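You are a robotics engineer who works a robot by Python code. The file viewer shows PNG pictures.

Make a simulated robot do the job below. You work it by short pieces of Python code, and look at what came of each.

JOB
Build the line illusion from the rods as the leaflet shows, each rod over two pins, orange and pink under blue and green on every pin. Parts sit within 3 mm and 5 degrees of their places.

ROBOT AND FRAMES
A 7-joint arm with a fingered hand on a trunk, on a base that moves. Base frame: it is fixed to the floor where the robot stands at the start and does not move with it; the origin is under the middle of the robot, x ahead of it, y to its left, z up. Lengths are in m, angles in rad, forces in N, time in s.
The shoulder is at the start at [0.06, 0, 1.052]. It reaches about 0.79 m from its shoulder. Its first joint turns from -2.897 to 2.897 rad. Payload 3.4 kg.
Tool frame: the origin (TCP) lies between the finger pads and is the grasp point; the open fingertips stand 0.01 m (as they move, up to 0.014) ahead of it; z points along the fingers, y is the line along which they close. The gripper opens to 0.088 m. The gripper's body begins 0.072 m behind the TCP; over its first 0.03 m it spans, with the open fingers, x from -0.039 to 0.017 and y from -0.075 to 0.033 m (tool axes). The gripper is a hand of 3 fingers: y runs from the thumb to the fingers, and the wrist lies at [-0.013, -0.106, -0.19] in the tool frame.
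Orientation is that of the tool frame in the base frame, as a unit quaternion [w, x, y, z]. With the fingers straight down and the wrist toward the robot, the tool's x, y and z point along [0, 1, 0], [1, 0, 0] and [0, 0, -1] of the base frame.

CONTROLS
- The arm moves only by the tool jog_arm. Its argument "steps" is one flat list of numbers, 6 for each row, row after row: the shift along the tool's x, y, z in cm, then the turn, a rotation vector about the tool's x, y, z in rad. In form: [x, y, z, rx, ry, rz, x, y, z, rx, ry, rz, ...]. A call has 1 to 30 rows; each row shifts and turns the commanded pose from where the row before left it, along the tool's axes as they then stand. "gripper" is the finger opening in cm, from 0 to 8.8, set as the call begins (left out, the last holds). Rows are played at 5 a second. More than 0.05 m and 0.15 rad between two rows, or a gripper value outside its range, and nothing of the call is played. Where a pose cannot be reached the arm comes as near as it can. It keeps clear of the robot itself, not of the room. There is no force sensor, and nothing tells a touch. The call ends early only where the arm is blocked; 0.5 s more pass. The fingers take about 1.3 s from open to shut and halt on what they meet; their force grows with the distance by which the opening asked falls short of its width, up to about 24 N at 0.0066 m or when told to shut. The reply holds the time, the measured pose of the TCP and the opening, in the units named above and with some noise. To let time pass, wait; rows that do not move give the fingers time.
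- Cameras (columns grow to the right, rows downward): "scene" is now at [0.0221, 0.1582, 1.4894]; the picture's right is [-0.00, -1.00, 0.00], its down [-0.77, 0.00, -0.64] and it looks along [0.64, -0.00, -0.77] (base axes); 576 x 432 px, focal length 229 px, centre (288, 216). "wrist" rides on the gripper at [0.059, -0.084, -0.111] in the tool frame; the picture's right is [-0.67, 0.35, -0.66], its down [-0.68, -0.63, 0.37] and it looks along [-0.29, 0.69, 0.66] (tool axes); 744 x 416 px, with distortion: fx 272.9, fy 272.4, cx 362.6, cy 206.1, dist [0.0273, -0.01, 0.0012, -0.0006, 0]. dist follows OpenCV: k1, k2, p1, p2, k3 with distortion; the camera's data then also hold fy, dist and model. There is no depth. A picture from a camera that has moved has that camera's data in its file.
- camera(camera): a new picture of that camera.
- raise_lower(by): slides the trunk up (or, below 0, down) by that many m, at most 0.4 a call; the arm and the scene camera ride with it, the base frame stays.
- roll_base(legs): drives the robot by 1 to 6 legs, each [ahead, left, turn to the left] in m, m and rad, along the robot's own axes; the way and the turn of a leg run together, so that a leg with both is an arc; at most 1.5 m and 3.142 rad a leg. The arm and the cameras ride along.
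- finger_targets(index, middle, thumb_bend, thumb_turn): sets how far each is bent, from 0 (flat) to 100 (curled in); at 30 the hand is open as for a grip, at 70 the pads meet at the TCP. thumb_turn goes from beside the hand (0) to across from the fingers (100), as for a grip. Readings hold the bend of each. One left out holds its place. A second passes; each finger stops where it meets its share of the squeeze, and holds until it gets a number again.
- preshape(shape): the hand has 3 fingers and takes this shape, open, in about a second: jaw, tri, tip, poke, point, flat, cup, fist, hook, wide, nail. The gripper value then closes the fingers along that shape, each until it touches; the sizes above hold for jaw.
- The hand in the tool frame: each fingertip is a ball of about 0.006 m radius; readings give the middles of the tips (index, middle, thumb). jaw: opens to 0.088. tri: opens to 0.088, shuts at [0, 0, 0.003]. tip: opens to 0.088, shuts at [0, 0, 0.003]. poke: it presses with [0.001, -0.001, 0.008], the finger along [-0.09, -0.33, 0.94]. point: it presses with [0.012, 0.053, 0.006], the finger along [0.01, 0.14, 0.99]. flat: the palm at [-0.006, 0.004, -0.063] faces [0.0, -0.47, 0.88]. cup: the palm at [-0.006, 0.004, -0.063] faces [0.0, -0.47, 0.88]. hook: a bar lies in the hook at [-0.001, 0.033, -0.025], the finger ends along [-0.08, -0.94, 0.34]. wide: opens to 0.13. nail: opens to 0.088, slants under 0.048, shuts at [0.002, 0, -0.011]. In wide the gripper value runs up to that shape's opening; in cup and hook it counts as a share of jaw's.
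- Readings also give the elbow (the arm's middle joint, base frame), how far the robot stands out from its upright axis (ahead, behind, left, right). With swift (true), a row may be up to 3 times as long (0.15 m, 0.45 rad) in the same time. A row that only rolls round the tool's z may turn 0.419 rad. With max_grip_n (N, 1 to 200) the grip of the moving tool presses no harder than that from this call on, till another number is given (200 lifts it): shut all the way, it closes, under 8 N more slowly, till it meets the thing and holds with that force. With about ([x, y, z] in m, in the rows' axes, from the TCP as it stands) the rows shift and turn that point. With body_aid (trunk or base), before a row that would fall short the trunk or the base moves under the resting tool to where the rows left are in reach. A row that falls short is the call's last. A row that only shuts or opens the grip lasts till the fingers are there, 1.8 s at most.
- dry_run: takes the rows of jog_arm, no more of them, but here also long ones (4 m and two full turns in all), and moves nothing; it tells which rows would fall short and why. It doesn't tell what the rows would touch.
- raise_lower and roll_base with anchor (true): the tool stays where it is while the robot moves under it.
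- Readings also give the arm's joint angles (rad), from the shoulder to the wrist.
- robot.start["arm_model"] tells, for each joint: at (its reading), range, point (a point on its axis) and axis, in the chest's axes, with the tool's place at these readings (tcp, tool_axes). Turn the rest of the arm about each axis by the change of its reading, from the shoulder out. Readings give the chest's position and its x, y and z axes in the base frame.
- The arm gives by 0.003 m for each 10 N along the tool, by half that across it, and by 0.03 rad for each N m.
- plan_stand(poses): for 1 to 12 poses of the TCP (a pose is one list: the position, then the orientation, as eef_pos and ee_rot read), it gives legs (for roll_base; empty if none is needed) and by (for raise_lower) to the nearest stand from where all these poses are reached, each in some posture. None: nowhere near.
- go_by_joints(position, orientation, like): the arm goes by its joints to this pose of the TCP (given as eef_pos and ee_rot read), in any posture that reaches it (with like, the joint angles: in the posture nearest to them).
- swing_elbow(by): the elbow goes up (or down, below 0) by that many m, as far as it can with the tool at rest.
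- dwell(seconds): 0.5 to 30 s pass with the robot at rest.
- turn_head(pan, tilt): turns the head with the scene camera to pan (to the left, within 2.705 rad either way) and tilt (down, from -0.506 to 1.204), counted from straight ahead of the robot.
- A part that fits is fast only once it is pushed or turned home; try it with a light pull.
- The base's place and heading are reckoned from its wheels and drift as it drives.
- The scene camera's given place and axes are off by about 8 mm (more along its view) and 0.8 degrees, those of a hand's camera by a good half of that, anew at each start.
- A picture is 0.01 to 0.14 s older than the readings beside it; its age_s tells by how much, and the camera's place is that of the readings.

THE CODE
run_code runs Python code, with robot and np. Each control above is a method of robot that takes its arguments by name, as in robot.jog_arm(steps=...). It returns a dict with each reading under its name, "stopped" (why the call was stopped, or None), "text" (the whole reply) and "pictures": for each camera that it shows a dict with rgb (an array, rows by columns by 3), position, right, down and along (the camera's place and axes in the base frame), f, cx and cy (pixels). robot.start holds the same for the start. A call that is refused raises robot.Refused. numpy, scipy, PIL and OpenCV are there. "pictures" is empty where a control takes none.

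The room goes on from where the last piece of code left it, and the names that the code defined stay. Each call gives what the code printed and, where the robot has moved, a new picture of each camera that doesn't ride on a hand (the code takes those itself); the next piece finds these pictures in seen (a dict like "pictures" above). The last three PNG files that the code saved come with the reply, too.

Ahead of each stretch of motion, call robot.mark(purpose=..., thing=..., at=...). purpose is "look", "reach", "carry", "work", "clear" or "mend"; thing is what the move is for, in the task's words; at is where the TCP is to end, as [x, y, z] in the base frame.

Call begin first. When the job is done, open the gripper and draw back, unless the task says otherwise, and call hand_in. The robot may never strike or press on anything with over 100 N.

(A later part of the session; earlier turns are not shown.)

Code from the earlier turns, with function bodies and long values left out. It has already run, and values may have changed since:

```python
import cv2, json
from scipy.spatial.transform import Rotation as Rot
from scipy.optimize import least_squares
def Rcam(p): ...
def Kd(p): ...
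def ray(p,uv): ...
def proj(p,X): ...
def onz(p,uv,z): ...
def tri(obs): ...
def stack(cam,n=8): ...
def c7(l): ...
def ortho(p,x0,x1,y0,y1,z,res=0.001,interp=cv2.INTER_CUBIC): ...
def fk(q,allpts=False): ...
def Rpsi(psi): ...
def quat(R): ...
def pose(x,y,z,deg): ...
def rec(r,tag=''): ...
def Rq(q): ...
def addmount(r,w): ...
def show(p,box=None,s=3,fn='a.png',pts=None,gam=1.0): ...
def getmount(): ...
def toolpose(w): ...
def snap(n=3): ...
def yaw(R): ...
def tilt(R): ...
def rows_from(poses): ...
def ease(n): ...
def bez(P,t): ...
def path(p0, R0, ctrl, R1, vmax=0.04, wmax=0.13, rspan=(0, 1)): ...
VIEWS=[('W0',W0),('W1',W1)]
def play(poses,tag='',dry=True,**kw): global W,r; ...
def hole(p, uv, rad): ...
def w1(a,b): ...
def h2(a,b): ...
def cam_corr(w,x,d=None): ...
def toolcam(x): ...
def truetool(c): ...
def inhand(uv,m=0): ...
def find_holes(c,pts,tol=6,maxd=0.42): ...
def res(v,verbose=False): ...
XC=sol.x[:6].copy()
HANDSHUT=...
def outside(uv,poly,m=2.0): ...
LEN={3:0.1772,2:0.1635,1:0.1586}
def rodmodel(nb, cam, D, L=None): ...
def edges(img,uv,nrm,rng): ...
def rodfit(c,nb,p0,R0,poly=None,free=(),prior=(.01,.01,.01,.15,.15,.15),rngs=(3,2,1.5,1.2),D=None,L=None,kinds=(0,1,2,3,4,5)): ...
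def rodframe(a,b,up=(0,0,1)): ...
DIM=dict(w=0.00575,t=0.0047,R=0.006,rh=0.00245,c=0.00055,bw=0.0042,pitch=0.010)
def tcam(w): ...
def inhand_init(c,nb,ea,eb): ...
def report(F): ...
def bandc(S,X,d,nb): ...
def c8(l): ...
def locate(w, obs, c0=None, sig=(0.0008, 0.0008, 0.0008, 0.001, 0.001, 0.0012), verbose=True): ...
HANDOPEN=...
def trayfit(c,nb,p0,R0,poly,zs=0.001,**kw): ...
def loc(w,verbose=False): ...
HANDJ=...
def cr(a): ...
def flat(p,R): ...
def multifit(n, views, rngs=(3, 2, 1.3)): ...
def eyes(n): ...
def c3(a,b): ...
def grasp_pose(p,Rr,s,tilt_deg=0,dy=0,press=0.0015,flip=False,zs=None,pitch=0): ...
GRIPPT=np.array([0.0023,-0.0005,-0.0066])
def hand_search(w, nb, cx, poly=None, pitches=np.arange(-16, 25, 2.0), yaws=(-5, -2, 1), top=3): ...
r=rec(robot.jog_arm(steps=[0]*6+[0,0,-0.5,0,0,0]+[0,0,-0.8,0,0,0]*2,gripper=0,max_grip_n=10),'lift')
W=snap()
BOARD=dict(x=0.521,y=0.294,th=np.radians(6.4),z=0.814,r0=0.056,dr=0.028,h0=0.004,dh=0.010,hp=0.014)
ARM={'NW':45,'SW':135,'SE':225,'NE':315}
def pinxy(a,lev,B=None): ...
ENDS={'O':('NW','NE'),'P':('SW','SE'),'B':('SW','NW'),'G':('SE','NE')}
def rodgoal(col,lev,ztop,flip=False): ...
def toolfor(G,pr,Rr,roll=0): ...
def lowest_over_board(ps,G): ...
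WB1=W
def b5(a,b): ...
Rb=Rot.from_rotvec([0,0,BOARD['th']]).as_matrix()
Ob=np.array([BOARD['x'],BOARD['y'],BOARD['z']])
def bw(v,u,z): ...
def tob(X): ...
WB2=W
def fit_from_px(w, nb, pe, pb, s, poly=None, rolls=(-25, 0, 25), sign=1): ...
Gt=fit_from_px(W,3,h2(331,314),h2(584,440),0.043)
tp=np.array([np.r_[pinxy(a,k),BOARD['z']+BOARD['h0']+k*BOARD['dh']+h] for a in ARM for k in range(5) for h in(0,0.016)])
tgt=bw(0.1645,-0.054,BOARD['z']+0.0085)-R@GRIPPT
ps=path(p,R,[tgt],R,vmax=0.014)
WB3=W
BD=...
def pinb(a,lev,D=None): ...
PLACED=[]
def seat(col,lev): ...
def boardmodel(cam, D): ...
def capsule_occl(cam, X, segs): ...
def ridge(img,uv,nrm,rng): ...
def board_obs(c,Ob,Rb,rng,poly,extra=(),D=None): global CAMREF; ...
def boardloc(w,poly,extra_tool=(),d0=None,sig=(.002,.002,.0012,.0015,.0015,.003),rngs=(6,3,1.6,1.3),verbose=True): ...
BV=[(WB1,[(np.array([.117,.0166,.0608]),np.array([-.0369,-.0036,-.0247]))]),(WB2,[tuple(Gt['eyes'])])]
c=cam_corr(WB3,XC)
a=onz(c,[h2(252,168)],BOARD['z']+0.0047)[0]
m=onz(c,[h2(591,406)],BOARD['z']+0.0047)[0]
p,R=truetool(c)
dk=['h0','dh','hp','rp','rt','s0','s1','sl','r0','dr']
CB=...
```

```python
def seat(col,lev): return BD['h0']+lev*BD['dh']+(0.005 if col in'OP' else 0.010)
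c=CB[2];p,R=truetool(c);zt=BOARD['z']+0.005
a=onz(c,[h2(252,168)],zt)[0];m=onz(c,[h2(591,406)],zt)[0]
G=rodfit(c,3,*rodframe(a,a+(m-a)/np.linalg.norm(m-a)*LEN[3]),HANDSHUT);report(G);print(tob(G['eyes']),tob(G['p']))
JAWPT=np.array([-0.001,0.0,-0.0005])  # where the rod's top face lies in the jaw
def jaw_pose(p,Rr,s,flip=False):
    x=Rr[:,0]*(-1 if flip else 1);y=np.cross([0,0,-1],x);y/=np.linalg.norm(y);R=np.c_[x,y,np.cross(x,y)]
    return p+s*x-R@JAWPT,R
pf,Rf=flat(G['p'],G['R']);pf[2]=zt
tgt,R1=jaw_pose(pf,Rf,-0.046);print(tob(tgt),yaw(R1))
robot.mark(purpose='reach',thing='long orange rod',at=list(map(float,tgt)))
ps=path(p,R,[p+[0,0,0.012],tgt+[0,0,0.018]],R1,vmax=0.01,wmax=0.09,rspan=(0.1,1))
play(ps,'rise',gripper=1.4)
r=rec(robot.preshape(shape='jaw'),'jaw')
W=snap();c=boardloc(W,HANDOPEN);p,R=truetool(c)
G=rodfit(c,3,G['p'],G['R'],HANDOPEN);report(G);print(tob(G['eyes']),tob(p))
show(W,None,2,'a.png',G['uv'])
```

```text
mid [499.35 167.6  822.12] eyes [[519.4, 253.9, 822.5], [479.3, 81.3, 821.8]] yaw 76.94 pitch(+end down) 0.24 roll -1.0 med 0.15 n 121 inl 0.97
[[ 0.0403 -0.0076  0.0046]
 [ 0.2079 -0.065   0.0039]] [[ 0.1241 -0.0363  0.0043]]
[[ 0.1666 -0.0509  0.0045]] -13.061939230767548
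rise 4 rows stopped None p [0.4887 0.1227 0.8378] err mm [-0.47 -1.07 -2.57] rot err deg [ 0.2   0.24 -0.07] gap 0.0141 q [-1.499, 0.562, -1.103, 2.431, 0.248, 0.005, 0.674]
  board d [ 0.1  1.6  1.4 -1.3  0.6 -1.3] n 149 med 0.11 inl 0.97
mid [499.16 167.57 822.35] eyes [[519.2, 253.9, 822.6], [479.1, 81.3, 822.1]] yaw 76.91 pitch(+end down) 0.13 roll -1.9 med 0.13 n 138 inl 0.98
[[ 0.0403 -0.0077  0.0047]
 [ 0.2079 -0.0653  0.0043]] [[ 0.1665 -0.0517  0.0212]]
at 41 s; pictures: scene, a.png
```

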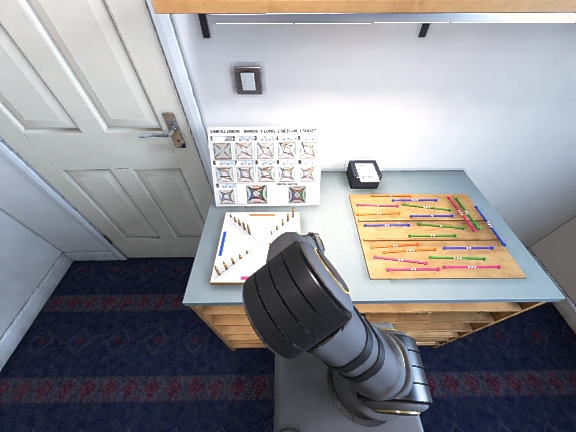

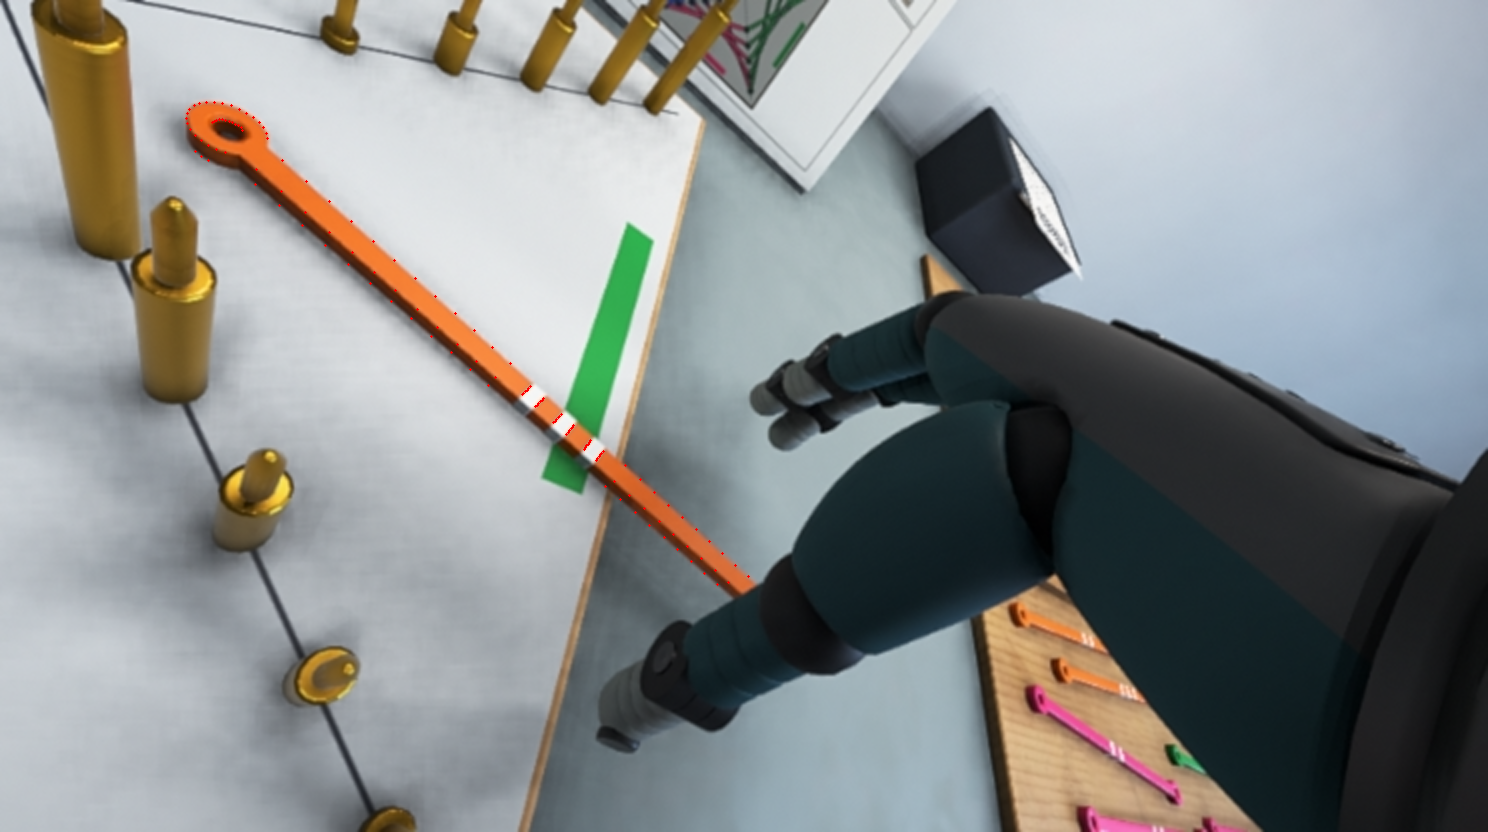

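```python
tgt,R1=jaw_pose(*rodframe(*G['eyes']),-0.046)
R1=Rpsi(np.radians(yaw(R1)));print(tob(tgt))
n=6;ps=[(p+(tgt-p)*t,R@Rot.from_rotvec(Rot.from_matrix(R.T@R1).as_rotvec()*t).as_matrix()) for t in [0,0.05,0.15,0.35,0.65,0.9,1.0]]
play(ps,'jaw down',gripper=1.8)
c=boardloc(W,HANDJ);p,R=truetool(c);print('err',(p-tgt)*1000)
r=rec(robot.jog_arm(steps=[0]*12,gripper=0,max_grip_n=8),'shut');print(r['finger_gap'],r['fingertips'])
W=snap();Gt=rodfit(tcam(W),3,R.T@(G['p']-p),R.T@G['R'],HANDJ);report(Gt)
show(W,None,2,'a.png',Gt['uv']);show(W,(300,190,440,350),8,'b.png',Gt['uv'],gam=0.6)
```

```text
[[ 0.1667 -0.0511  0.0039]]
jaw down 6 rows stopped None p [0.4891 0.1214 0.8201] err mm [ 0.12 -2.31 -1.63] rot err deg [-0.13 -0.31 -0.09] gap 0.0182 q [-1.417, 0.613, -1.002, 2.423, 0.264, -0.049, 0.691]
  board d [ 0.1  1.8  1.2 -1.1  1.7 -1.2] n 107 med 0.12 inl 0.96
err [-0.0844 -0.6673 -0.4614]
0.002 [[0.0061, 0.0042, 0.0021], [-0.01, 0.0038, 0.0024], [-0.0005, -0.0021, 0.0014]]
mid [45.17 -3.96 -6.71] eyes [[133.6, -0.7, -3.4], [-43.3, -7.2, -10.0]] yaw 2.09 pitch(+end down) 2.12 roll 5.1 med 0.28 n 49 inl 0.73
at 45 s; pictures: scene, a.png, b.png
```

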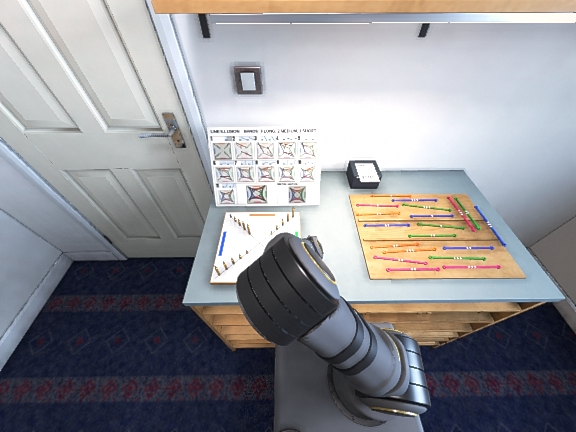

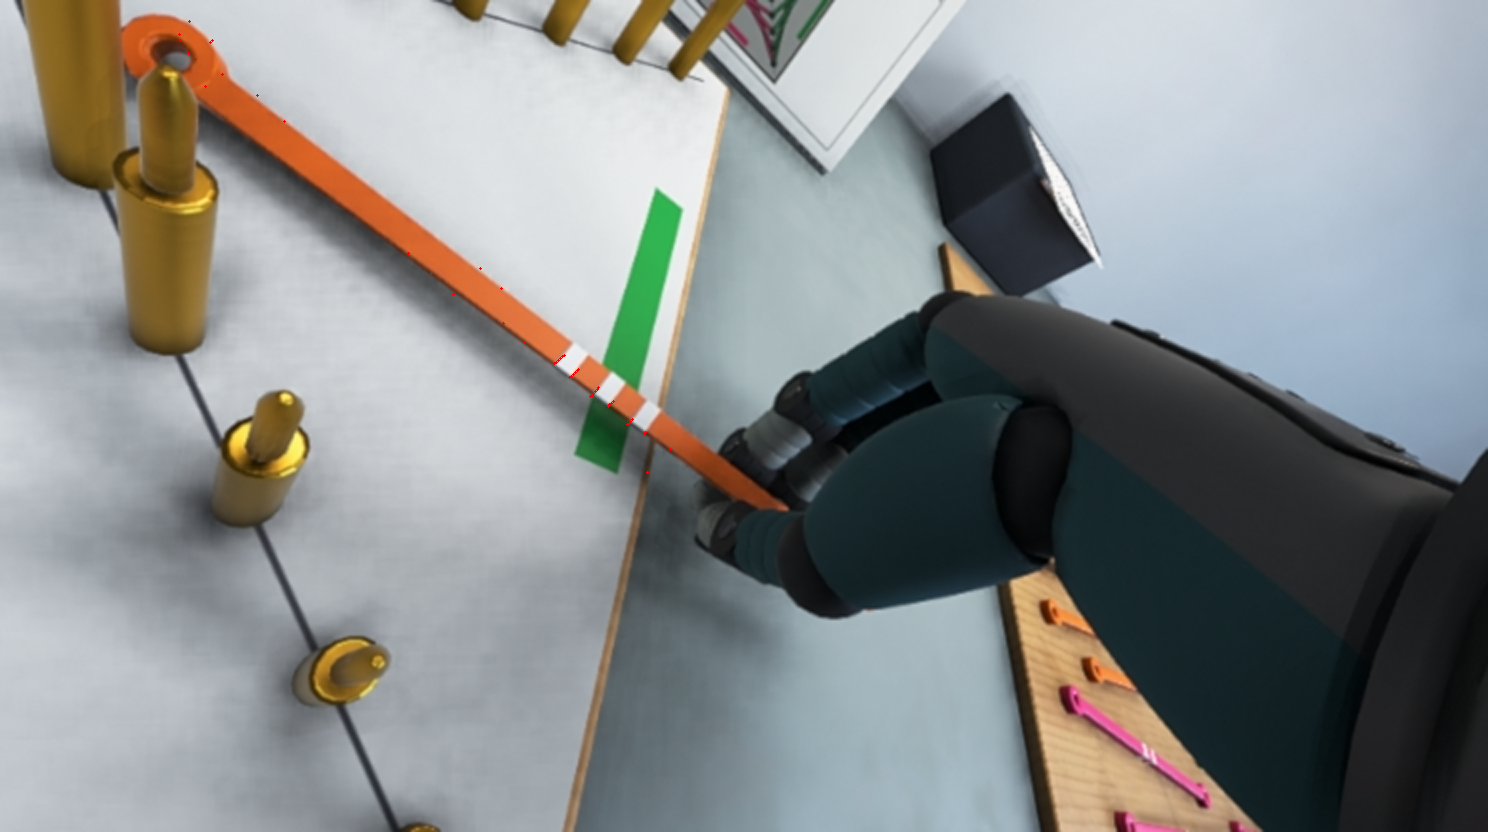

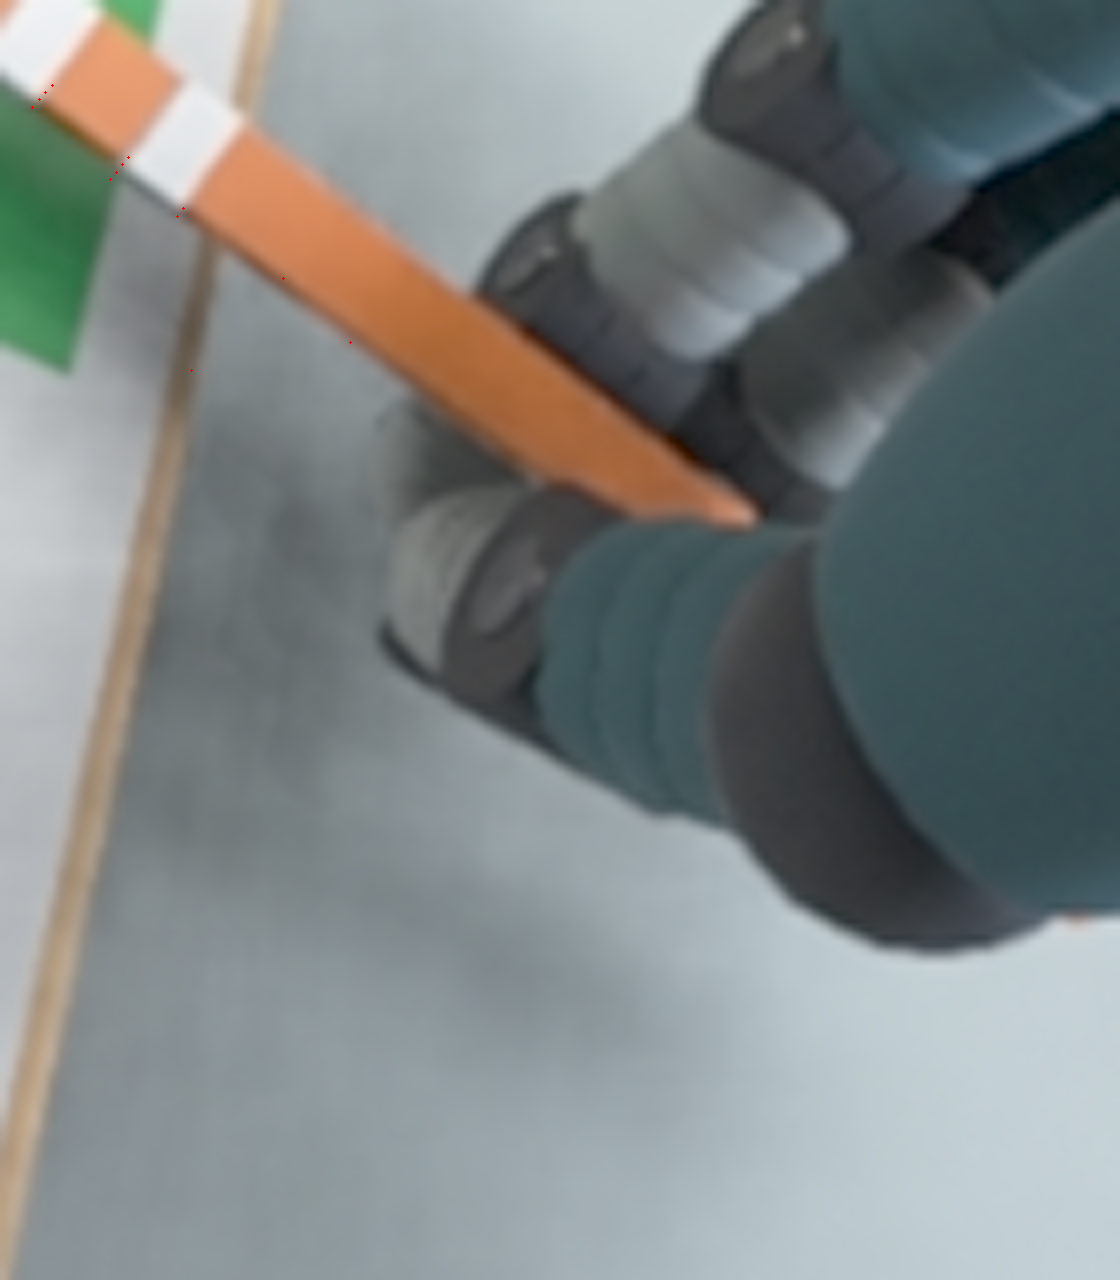

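```python
robot.mark(purpose='mend',thing='long orange rod',at=list(map(float,tgt+[0,0,0.003])))
r=rec(robot.jog_arm(steps=[0]*6+[0,0,-0.14,0,0,0]*2,gripper=1.5),'open');print(r['finger_gap'],r['fingertips'])
W=snap();c=boardloc(W,HANDJ,d0=c['d']);p,R=truetool(c)
show(W,None,2,'a.png')
```

```text
0.0142 [[0.005, 0.014, 0.003], [-0.0091, 0.0134, 0.0033], [-0.0001, -0.0148, 0.0032]]
  board d [ 0.1  1.9 -0.6 -1.5  1.1 -2.4] n 115 med 0.12 inl 0.98
at 47 s; pictures: scene, a.png
```

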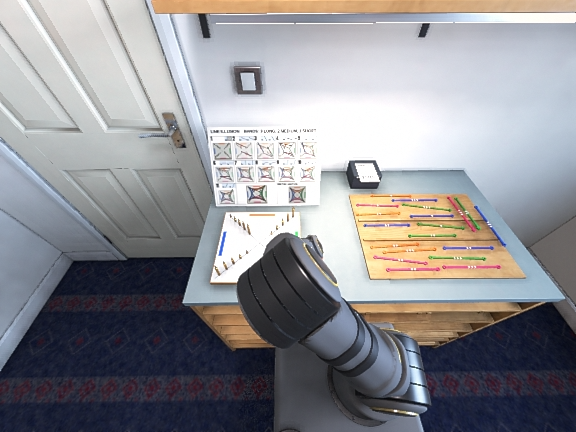

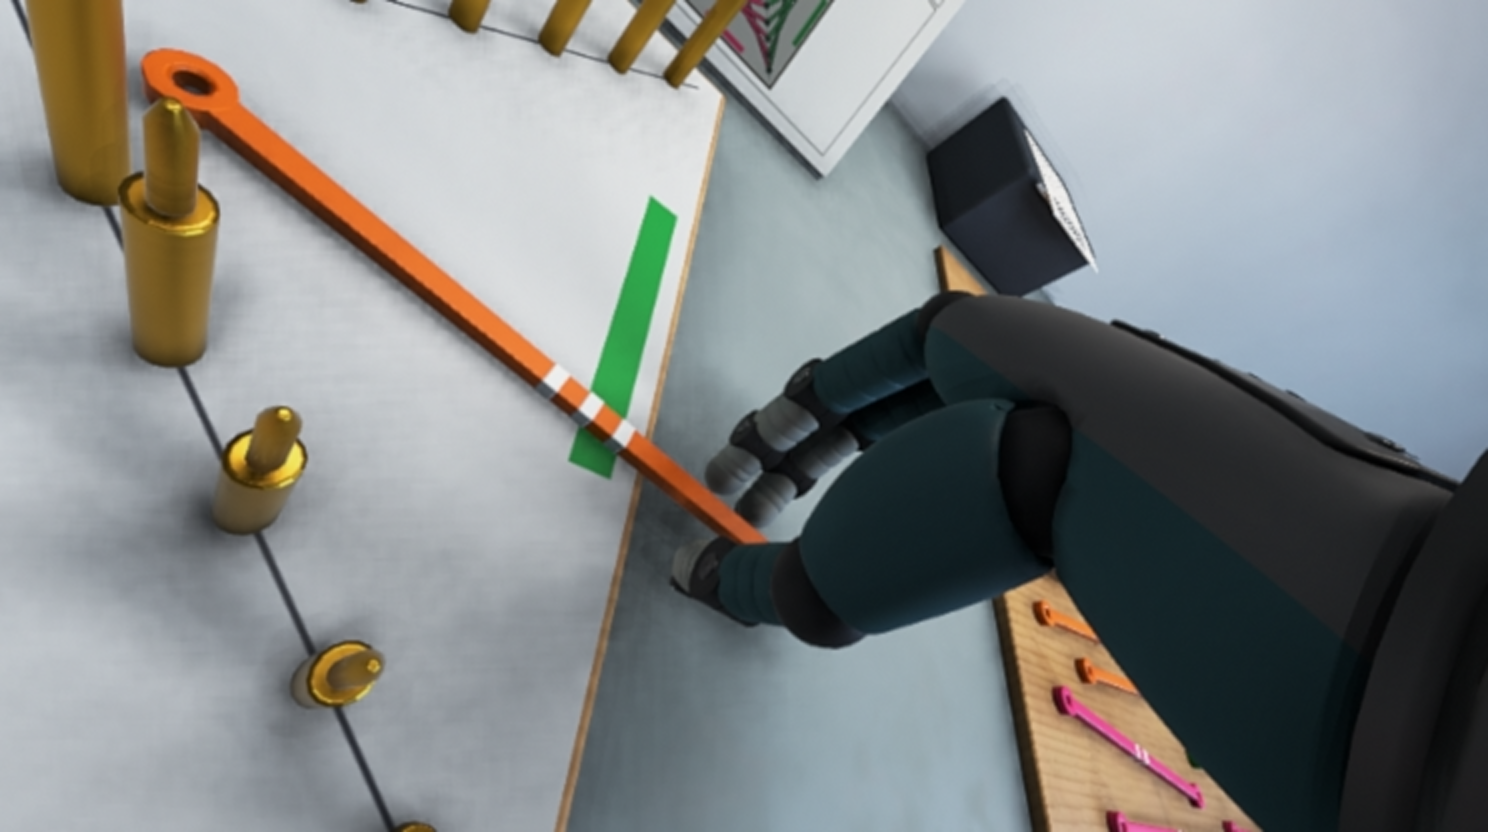

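```python
zt=BOARD['z']+0.0047
a=onz(c,[h2(192,83)],zt)[0];m=onz(c,[h2(591,406)],zt)[0]
G=rodfit(c,3,*rodframe(a,a+(m-a)/np.linalg.norm(m-a)*LEN[3]),HANDJ);G=rodfit(c,3,G['p'],G['R'],HANDJ);report(G);print(tob(G['eyes']))
def at_x(e,x=0): return e[0]+(e[1]-e[0])*(x-e[0][0])/(e[1][0]-e[0][0])
E=(G['eyes']-p)@R;print(E*1000,at_x(E)*1000)
pf,Rf=flat(G['p'],G['R']);pf[2]=zt
# the same with the rod held to the board's plane
G2=rodfit(c,3,pf,Rf,HANDJ,prior=(.01,.01,.0001,.002,.0005,.15));E=(G2['eyes']-p)@R;print(E*1000,at_x(E)*1000)
for w,nm in((VIEWS[-1][1],'before first shut'),):
    cc=boardloc(w,HANDJ,d0=c['d']);pp,RR=truetool(cc);print(nm,tob(pp))
print(tob(p))
```

```text
mid [498.52 167.26 822.21] eyes [[511.8, 254.8, 822.5], [485.2, 79.7, 821.9]] yaw 81.35 pitch(+end down) 0.18 roll -1.8 med 0.15 n 117 inl 0.91
[[ 0.0386 -0.015   0.0046]
 [ 0.2101 -0.0593  0.0041]]
[[132.9851  -7.3584   1.2312]
 [-43.686    6.2013   3.0447]] [0.     2.8483 2.5963]
[[133.04    -7.3581   1.2183]
 [-43.6658   5.8072   2.4635]] [0.     2.5539 2.1558]
  board d [ 0.1  1.9  1.2 -1.4  1.8 -1.3] n 107 med 0.11 inl 0.98
before first shut [[ 0.1673 -0.0512  0.0034]]
[[ 0.1667 -0.0511  0.0068]]
at 47 s; pictures: none, as the robot has not moved
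```

```python
r=rec(robot.jog_arm(steps=[0,0.2,0.03,0,0,-0.075]+[0]*18,gripper=0.35,max_grip_n=5),'grip');print(r['finger_gap'],r['fingertips'],r['bend'])
W=snap();c=boardloc(W,HANDJ,d0=c['d']);p,R=truetool(c)
Gt=rodfit(tcam(W),3,np.array([0.045,0.0007,0.0018]),np.diag([1.,-1,-1]),HANDJ,rngs=(6,4,2,1.3));report(Gt);print(at_x(Gt['eyes']))
show(W,None,2,'a.png',Gt['uv']);show(W,(300,190,440,350),8,'b.png',Gt['uv'],gam=0.6)
```

```text
0.0044 [[0.0052, 0.0082, 0.003], [-0.0088, 0.0077, 0.003], [0.0002, -0.0075, 0.0015]] [69.0, 69.0, 68.0, 100.0]
  board d [ 0.2  1.4  0.9 -0.9  1.6 -2.4] n 132 med 0.13 inl 0.94
mid [45.31  2.18  2.24] eyes [[133.9, 1.2, 2.8], [-43.3, 3.2, 1.7]] yaw -0.65 pitch(+end down) 0.38 roll 0.6 med 0.17 n 92 inl 0.82
[0.     0.0027 0.0019]
at 48 s; pictures: scene, a.png, b.png
```

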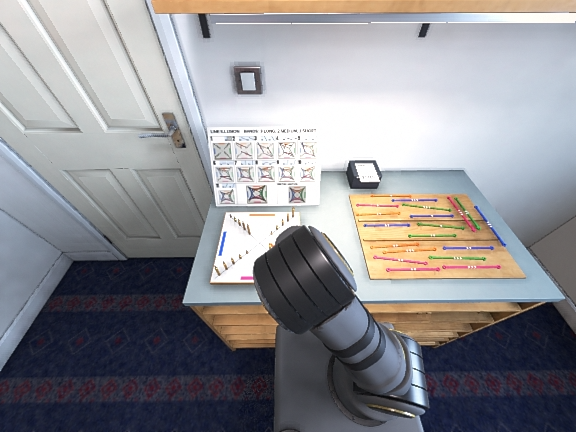

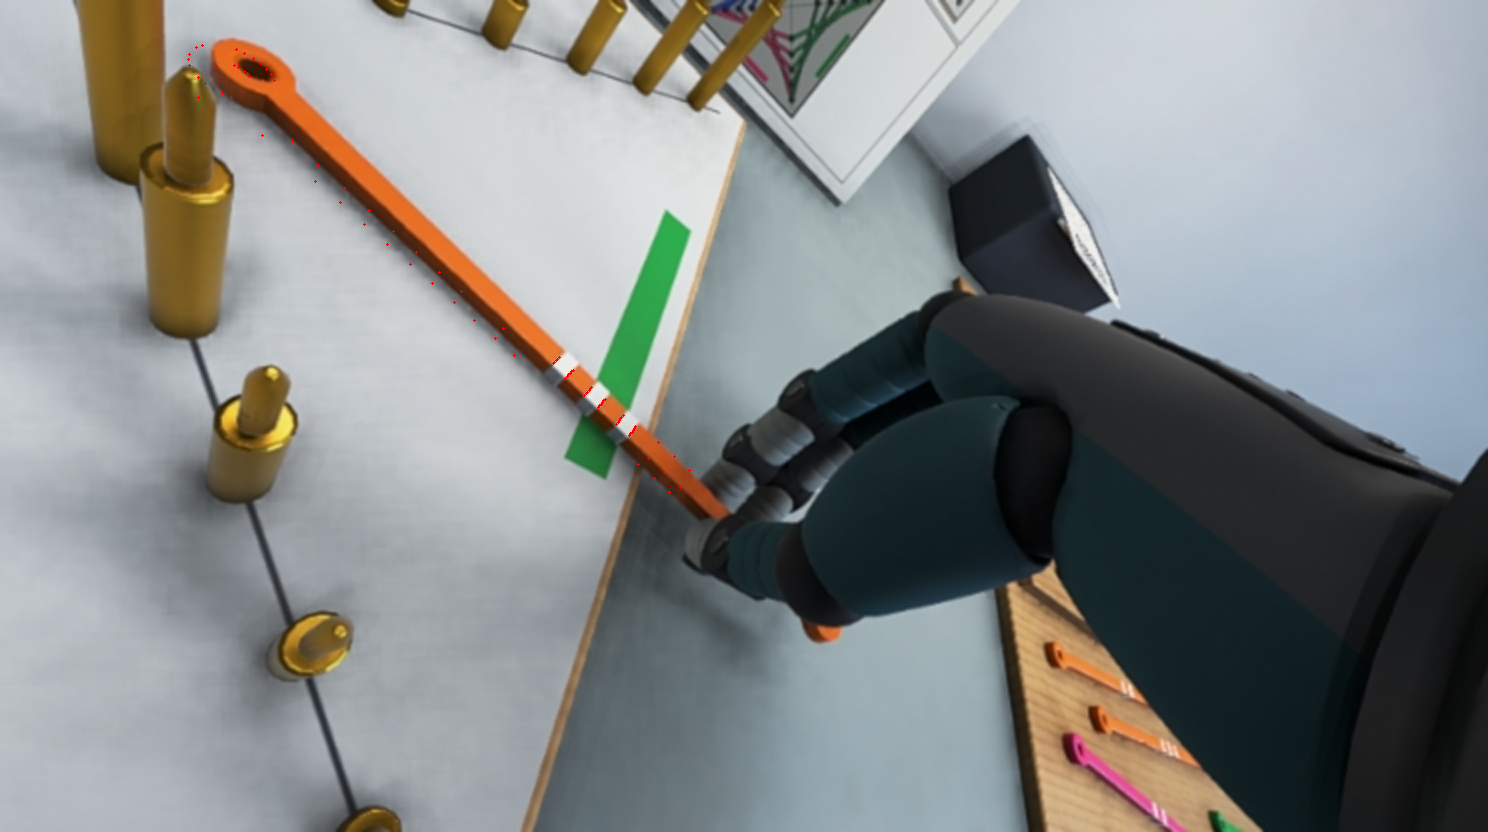

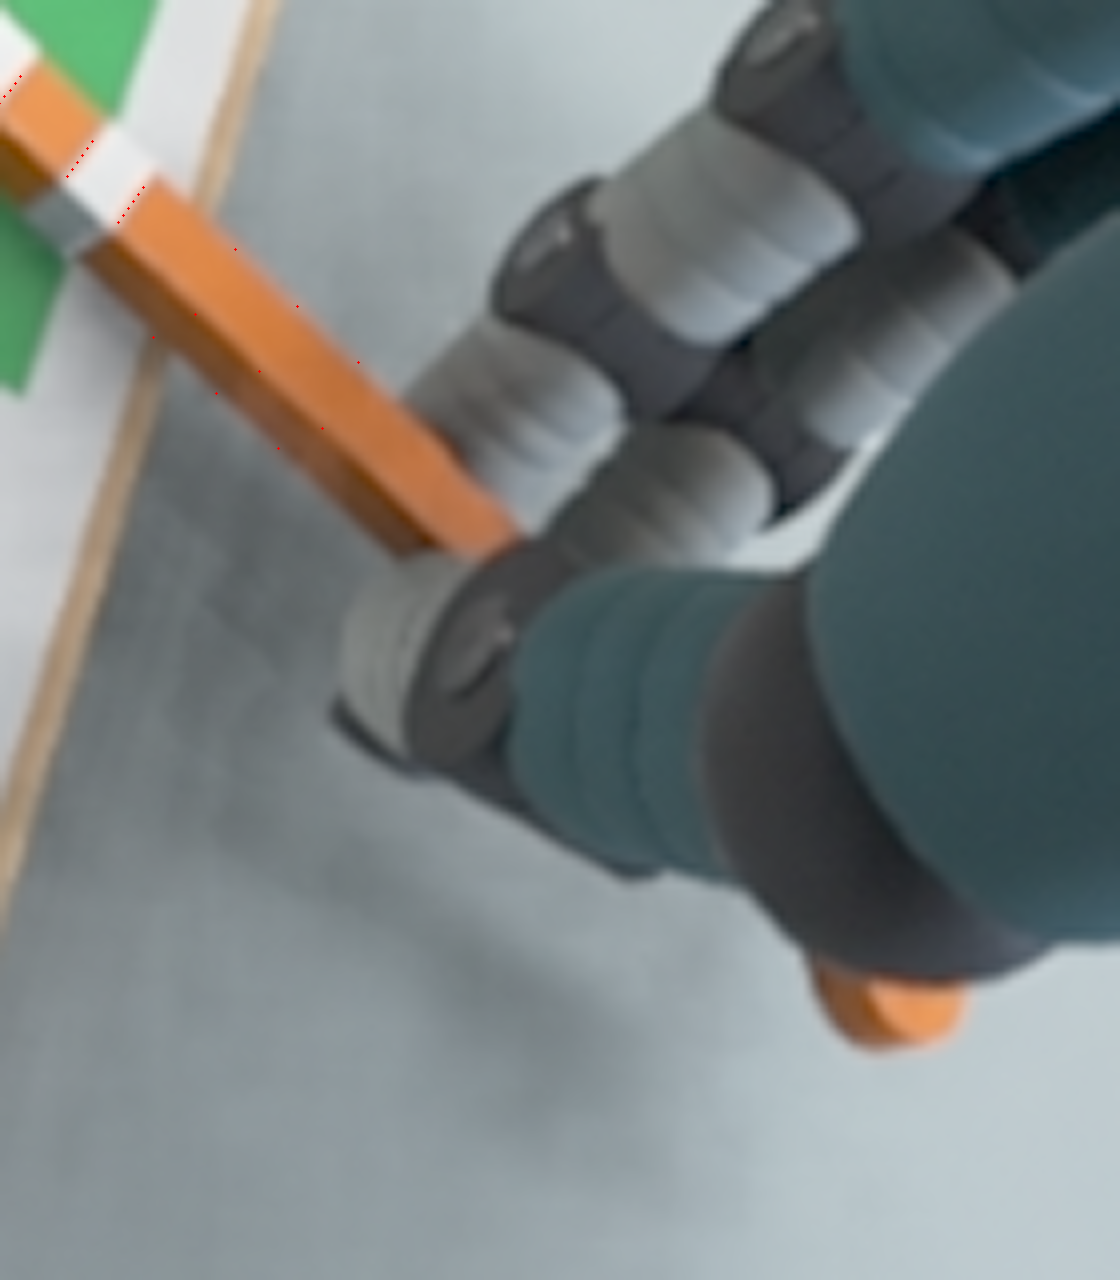

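```python
def hsearch(w,nb,cx,gp,poly,pitches=(-6,6),yaws=(-6,6),top=3,dzs=(-0.0015,0,0.0015),step=0.5):
    c=tcam(w);img=c['rgb'];cand=[]
    Pt,T,K=rodmodel(nb,np.array([0.06-cx,0.08,0.1]),DIM);bl=cv2.GaussianBlur(img,(0,0),1.2)
    gx=cv2.Sobel(bl,cv2.CV_32F,1,0);gy=cv2.Sobel(bl,cv2.CV_32F,0,1)
    msk=np.ones(img.shape[:2],np.uint8);cv2.fillPoly(msk,[poly.astype(np.int32)],0);wk=np.where(K>=2,1.5,1.0);Rc=Rcam(c)
    for pi in np.arange(pitches[0],pitches[-1]+.01,step):
      for ya in np.arange(yaws[0],yaws[-1]+.01,step):
        R=Rot.from_euler('zy',[ya,-pi],degrees=True).as_matrix()@np.diag([1.,-1,-1])
        for dz in dzs:
          for dx in(-0.0015,0,0.0015):
            p=gp+[0,0,dz]+R[:,0]*(cx-gp[0]+dx);X=Pt@R.T+p
            Xc=(np.r_[X,X+T@R.T*1e-4]-c['position'])@Rc;q=Xc[:,:2]/Xc[:,2:];r2=(q**2).sum(1)[:,None];q=q*(1+0.0273*r2-0.01*r2*r2)*272.7+[362.6,206.1]
            uv=q[:len(X)];t=q[len(X):]-uv;t/=np.linalg.norm(t,axis=1)[:,None]
            i=np.round(uv).astype(int);ok=(i[:,0]>=0)&(i[:,0]<744)&(i[:,1]>=0)&(i[:,1]<416);i=i[ok];t=t[ok]
            g=np.linalg.norm(-gx[i[:,1],i[:,0]]*t[:,1:]+gy[i[:,1],i[:,0]]*t[:,:1],axis=1)
            cand.append(((np.sqrt(np.minimum(g,200))*msk[i[:,1],i[:,0]]*wk[ok]).sum(),p,R))
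    cand.sort(key=lambda x:-x[0]);best=None
    for sc,p,R in cand[:top]:
        F=rodfit(c,nb,p,R,poly,prior=(.003,.001,.001,.1,.05,.05));F=rodfit(c,nb,F['p'],F['R'],poly,rngs=(1.5,1.2),prior=(.003,.002,.002,.1,.05,.05))
        F['score']=F['inl']*F['n']
        if best is None or F['score']>best['score']: best=F
    best['at_pinch']=at_x(best['eyes'],gp[0]);report(best);print('    at pinch',(best['at_pinch']*1000).round(1))
    return best
HANDJG=(np.array([(679,565),(682,528),(697,480),(720,455),(735,425),(775,400),(785,378),(806,368),(916,310),(933,290),(965,286),(1120,316),(1488,430),(1488,832),(1205,832),(1055,572),(865,620),(830,629),(800,622),(778,602),(755,603),(700,577)])/2).astype(np.float32)
JG=np.array([0,0.0012,0.002])
Gt=hsearch(W,3,0.045,JG,HANDJG)
robot.mark(purpose='carry',thing='long orange rod',at=[0.58,0.30,0.83])
ps=path(p,R,[p+[0,0,0.04]],R,vmax=0.012)
p,R=play(ps,'lift');print(r['fingertips'])
Gt=hsearch(W,3,0.045,JG,HANDJG,pitches=(-4,14))
show(W,None,2,'a.png',Gt['uv'])
```

```text
mid [45.27  3.24  2.28] eyes [[133.8, 5.3, 2.5], [-43.3, 1.2, 2.1]] yaw 1.33 pitch(+end down) 0.13 roll -2.0 med 0.15 n 131 inl 0.98
    at pinch [0.  2.2 2.2]
lift 5 rows stopped None p [0.4921 0.1215 0.8628] err mm [ 0.57 -1.61 -2.55] rot err deg [-0.05  0.13 -0.08] gap 0.0019 q [-1.59, 0.461, -1.241, 2.449, 0.176, 0.035, 0.59]
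[[0.0048, 0.0074, 0.0038], [-0.0087, 0.0067, 0.0026], [-0.0006, -0.0091, 0.0026]]
mid [45.24  4.29  7.97] eyes [[133.2, 9.5, 17.2], [-42.7, -0.9, -1.3]] yaw 3.40 pitch(+end down) 5.99 roll -0.2 med 0.15 n 133 inl 0.95
    at pinch [0.  1.6 3.2]
at 50 s; pictures: scene, a.png
```

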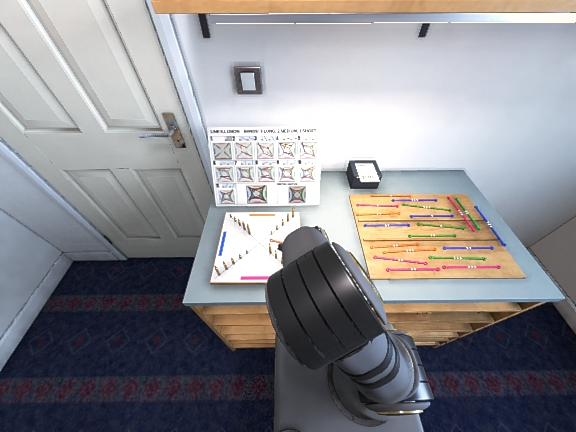

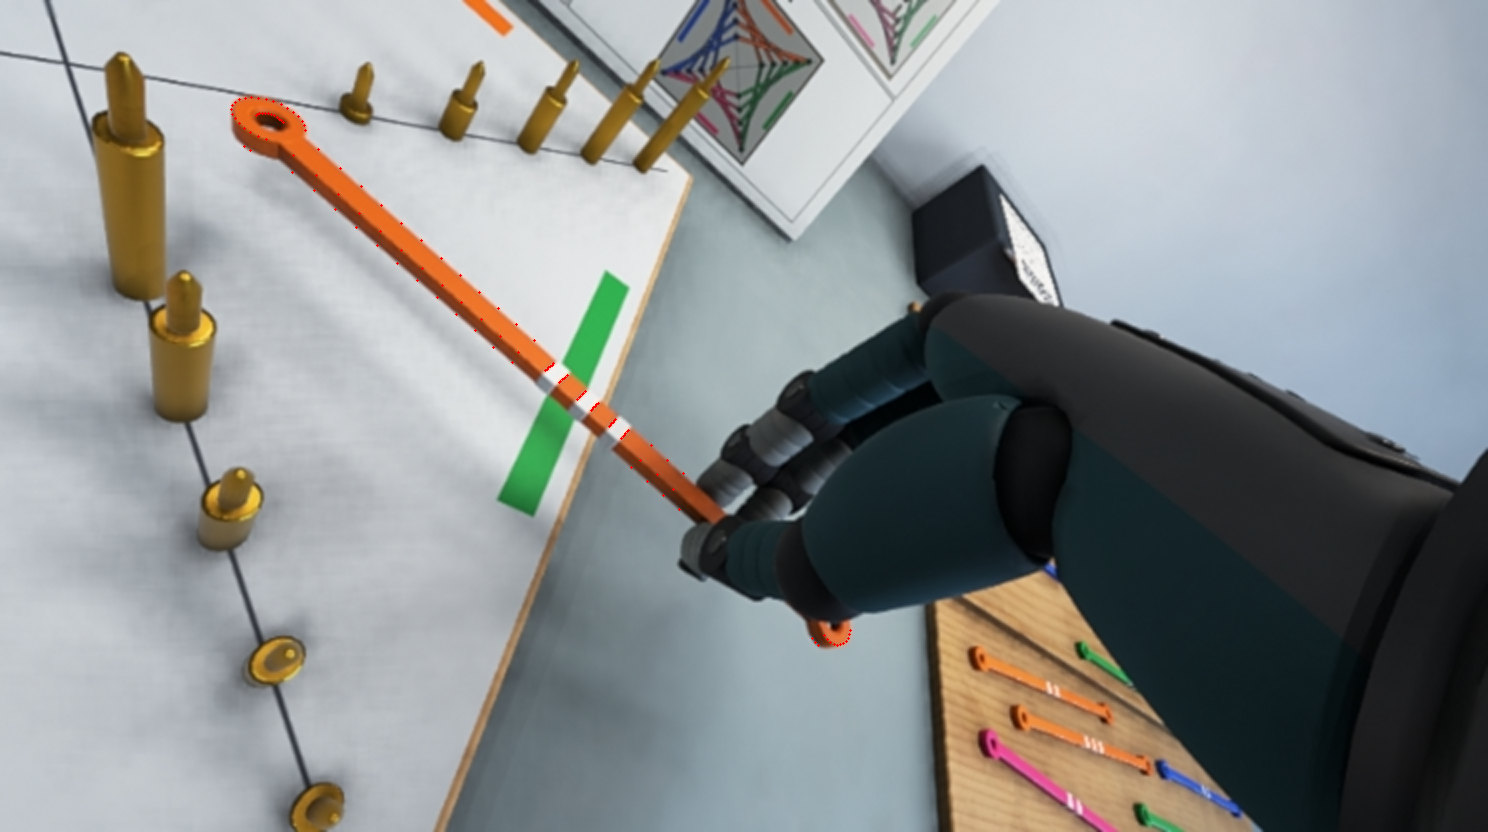

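```python
def pinw(a,lev,z=0): return Ob+Rb@np.r_[pinb(a,lev),z]
def rodgoal(col,lev,h,flip=False):
    a,b=[pinw(e,lev,h) for e in ENDS[col]]
    return rodframe(b,a) if flip else rodframe(a,b)
def tiph(lev): return BD['h0']+lev*BD['dh']+BD['hp']
HJ=[((0.005,0.008,0.004),(0.006,0.014,-0.007),0.0075),((0.006,0.014,-0.007),(0.007,0.021,-0.026),0.008),((0.007,0.021,-0.026),(0.010,0.02,-0.07),0.010),
    ((-0.009,0.008,0.004),(-0.010,0.014,-0.007),0.0075),((-0.010,0.014,-0.007),(-0.011,0.021,-0.026),0.008),((-0.011,0.021,-0.026),(-0.014,0.02,-0.07),0.010),
    ((0,-0.008,0.004),(0,-0.019,-0.013),0.009),((0,-0.019,-0.013),(0,-0.026,-0.037),0.010),((0,-0.02,-0.05),(0.003,-0.025,-0.08),0.017),
    ((-0.01,-0.05,-0.1),(-0.01,0.005,-0.1),0.03),((0.059,-0.08,-0.115),(0.03,-0.09,-0.14),0.025)]
def segdist(P,a,b):
    d=b-a;t=np.clip((P-a)@d/(d@d),0,1);return np.linalg.norm(P-a-t[:,None]*d,axis=1)
def obstacles():
    P=[];Rr=[];N=[]
    for a in ARM:
        for lev in range(5):
            zs=BD['h0']+lev*BD['dh']
            for z in np.arange(zs-0.002,0,-0.003): P.append(pinw(a,lev,z));Rr.append(0.004);N.append(a+str(lev))
            for z in np.arange(zs+BD['hp']-0.002,zs,-0.003): P.append(pinw(a,lev,z));Rr.append(0.002);N.append(a+str(lev))
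    for col,lev in PLACED:
        a,b=[pinw(e,lev,seat(col,lev)-0.0025) for e in ENDS[col]]
        for q in np.linspace(a,b,45): P.append(q);Rr.append(0.003);N.append(col+str(lev))
    return np.array(P),np.array(Rr),np.array(N)
def clearance(ps,G=None,hand=None,skip=(),sub=4):
    P,Rr,N=obstacles();hand=hand or HJ;hb=(9,);rb=(9,);k=~np.isin(N,skip)
    for i in range(len(ps)-1):
        rv=Rot.from_matrix(ps[i][1].T@ps[i+1][1]).as_rotvec()
        for t in np.linspace(0,1,sub+1):
            p=ps[i][0]*(1-t)+ps[i+1][0]*t;R=ps[i][1]@Rot.from_rotvec(rv*t).as_matrix();Q=(P-p)@R
            for j,(a,b,rad) in enumerate(hand):
                d=segdist(Q,np.array(a),np.array(b))-rad-Rr;m=d.argmin()
                if d[m]<hb[0]: hb=(d[m],N[m],j,i)
            if G is not None:
                e=G['eyes']+[0,0,0.0024];d=segdist(Q[k],e[0],e[1])-0.003-Rr[k];m=d.argmin()
                if d[m]<rb[0]: rb=(d[m],N[k][m],i)
    print('  clearance hand %.1f mm'%(hb[0]*1000),*hb[1:],('| rod %.1f mm '%(rb[0]*1000)+str(rb[1:])) if G is not None else '')
    return hb[0],rb[0]
c=boardloc(W,HANDJG,[tuple(Gt['eyes'])],d0=c['d']);p,R=truetool(c)
tgt,R1=toolfor(Gt,*rodgoal('O',0,0.047));print(tob(tgt),yaw(R1),tilt(R1))
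ps=path(p,R,[p+[0.02,0.04,0.025],tgt+[0,0,0.02],tgt],R1,vmax=0.035,rspan=(0,0.7));clearance(ps,Gt)
clearance([toolfor(Gt,*rodgoal('O',0,h)) for h in(0.047,0.014)],Gt,skip=('NW0','NE0'))
p,R=play(ps,'O3 hover');print(r['fingertips'],r['clock'])
Gt=hsearch(W,3,0.045,JG+[0,0,0.001],HANDJG,pitches=(2,24),yaws=(-4,10))
show(W,None,2,'a.png',Gt['uv'])
```

```text
board d [-0.9  1.1  1.5 -0.1  1.5 -0.8] n 199 med 0.12 inl 0.96
[[0.0008 0.0572 0.0502]] -17.322935916295005 [-0.3544  5.9813]
  clearance hand 22.6 mm NW4 7 7 | rod 12.3 mm (np.str_('NW3'), 4)
  clearance hand 19.4 mm NW4 8 0 | rod 1.9 mm (np.str_('NW1'), 0)
O3 hover 8 rows stopped None p [0.5808 0.3003 0.8679] err mm [ 1.04  0.59 -0.16] rot err deg [-0.29 -0.17 -0.26] gap 0.0019 q [-1.393, 0.948, -1.007, 1.672, 0.405, 0.482, 0.916]
[[0.0048, 0.0074, 0.0038], [-0.0096, 0.0085, 0.0035], [-0.0006, -0.0091, 0.0026]] 51.9
mid [45.17  3.01  8.83] eyes [[133.0, 5.4, 20.0], [-42.7, 0.6, -2.4]] yaw 1.55 pitch(+end down) 7.27 roll 1.5 med 0.16 n 129 inl 0.94
    at pinch [0.  1.8 3.1]
at 52 s; pictures: scene, a.png
```

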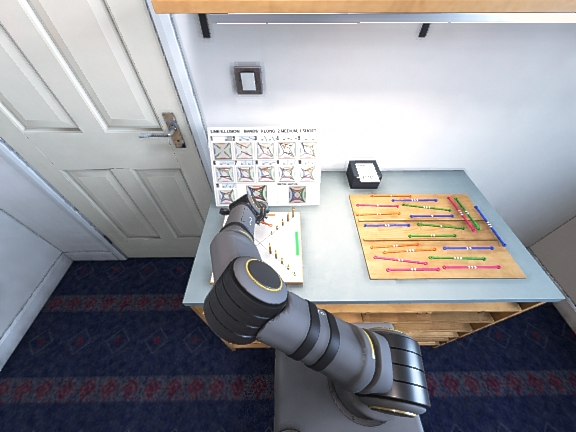

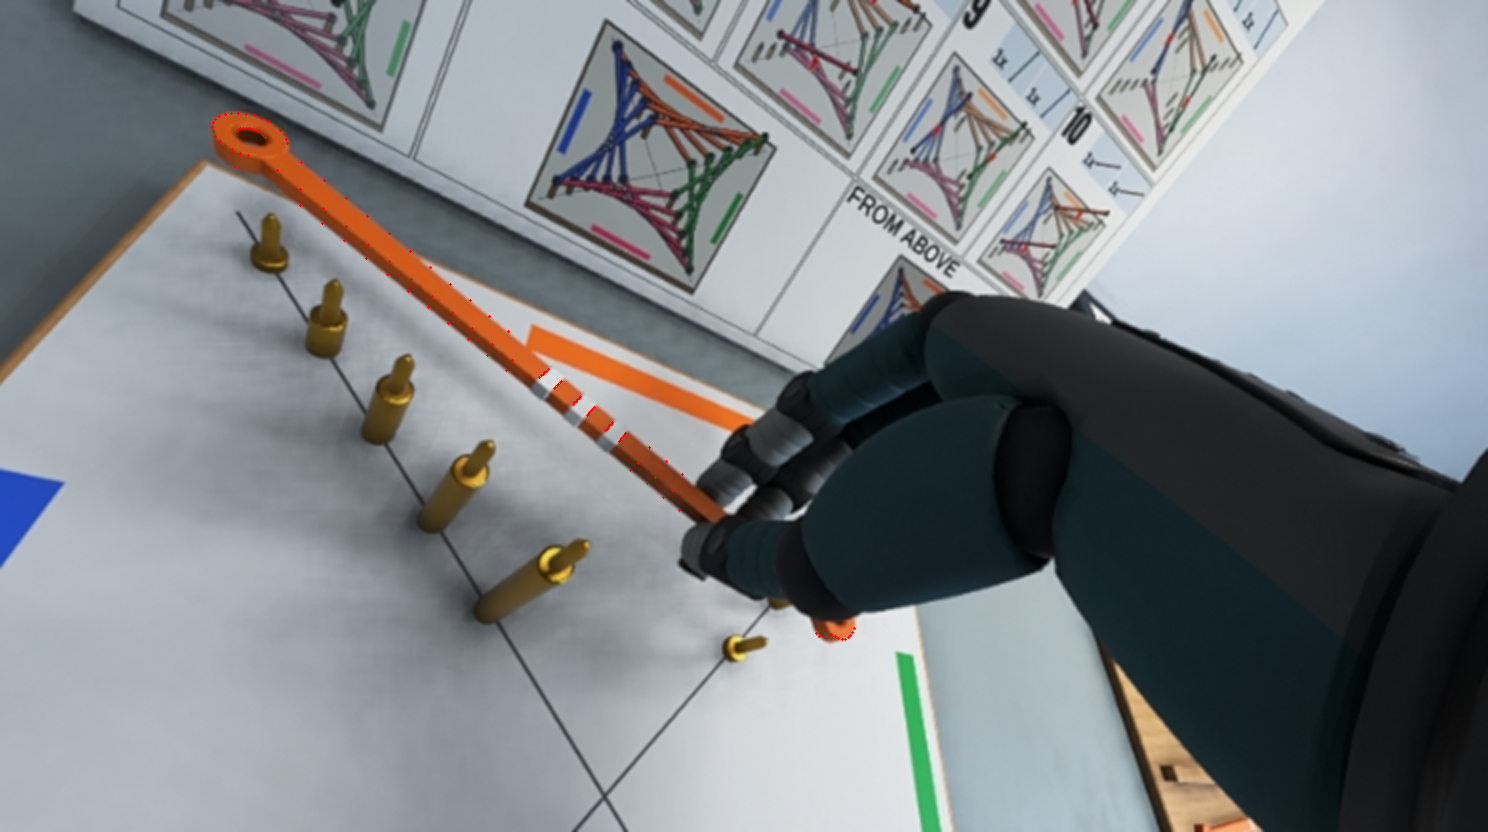

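```python
def offsets(G,p,R,col,lev,flip=False):
    E=(G['eyes']-0.0047*G['R'][:,2])@R.T+p;pr,Rr=rodgoal(col,lev,0,flip);ends=ENDS[col][::-1] if flip else ENDS[col]
    d=np.array([(E[i]-pinw(e,lev,tiph(lev)))@Rr for i,e in enumerate(ends)])*1000
    print('  eye-pin (along, across, underside over tip) +end',d[0].round(1),' -end',d[1].round(1));return d
DB=c['d']
c=boardloc(W,HANDJG,[tuple(Gt['eyes'])],d0=np.zeros(6));p,R=truetool(c);offsets(Gt,p,R,'O',0)
tgt,R1=toolfor(Gt,*rodgoal('O',0,tiph(0)+0.0047+0.0035))
ps=path(p,R,[tgt+[0,0,0.015],tgt+[0,0,0.008],tgt],R1,vmax=0.009,rspan=(0,0.5));clearance(ps,Gt,skip=('NW0','NE0'))
play(ps,'O3 near');print(r['fingertips'],r['clock'])
Gt=hsearch(W,3,0.045,JG+[0,0,0.001],HANDJG,pitches=(4,12),yaws=(-3,6))
c=boardloc(W,HANDJG,[tuple(Gt['eyes'])]);p,R=truetool(c);offsets(Gt,p,R,'O',0);print('arm err',(p-tgt)*1000,np.degrees(Rot.from_matrix(R1.T@R).as_rotvec()))
show(W,(60,20,470,370),3.6,'a.png',np.r_[Gt['uv'],c['uvb']],gam=0.8)
```

```text
board d [-0.7  0.5  1.1 -0.8  0.3 -1.2] n 172 med 0.09 inl 0.98
  eye-pin (along, across, underside over tip) +end [ 0.7  4.4 21.5]  -end [ 0.8 -1.7 26.1]
  clearance hand 19.8 mm NW4 7 2 | rod 3.9 mm (np.str_('NW1'), 2)
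O3 near 3 rows stopped None p [0.5791 0.2979 0.8464] err mm [-0.51 -1.86 -1.22] rot err deg [ 0.01 -0.18 -0.06] gap 0.0019 q [-1.374, 0.99, -0.974, 1.677, 0.438, 0.44, 0.953]
[[0.0048, 0.0074, 0.0038], [-0.0096, 0.0085, 0.0035], [-0.0006, -0.0091, 0.0026]] 53.0
mid [45.16  2.99  8.95] eyes [[133.0, 5.3, 20.4], [-42.7, 0.7, -2.4]] yaw 1.49 pitch(+end down) 7.39 roll 0.2 med 0.15 n 130 inl 0.96
    at pinch [0.  1.8 3.1]
  board d [ 0.9  1.3  0.3  0.7 -0.3 -0.4] n 161 med 0.10 inl 0.96
  eye-pin (along, across, underside over tip) +end [-0.3 -0.3  1.9]  -end [-0.4 -0.6  2.7]
arm err [ 0.3798 -0.4724 -0.9889] [-0.0011 -0.1374 -0.0395]
at 53 s; pictures: scene, a.png
```

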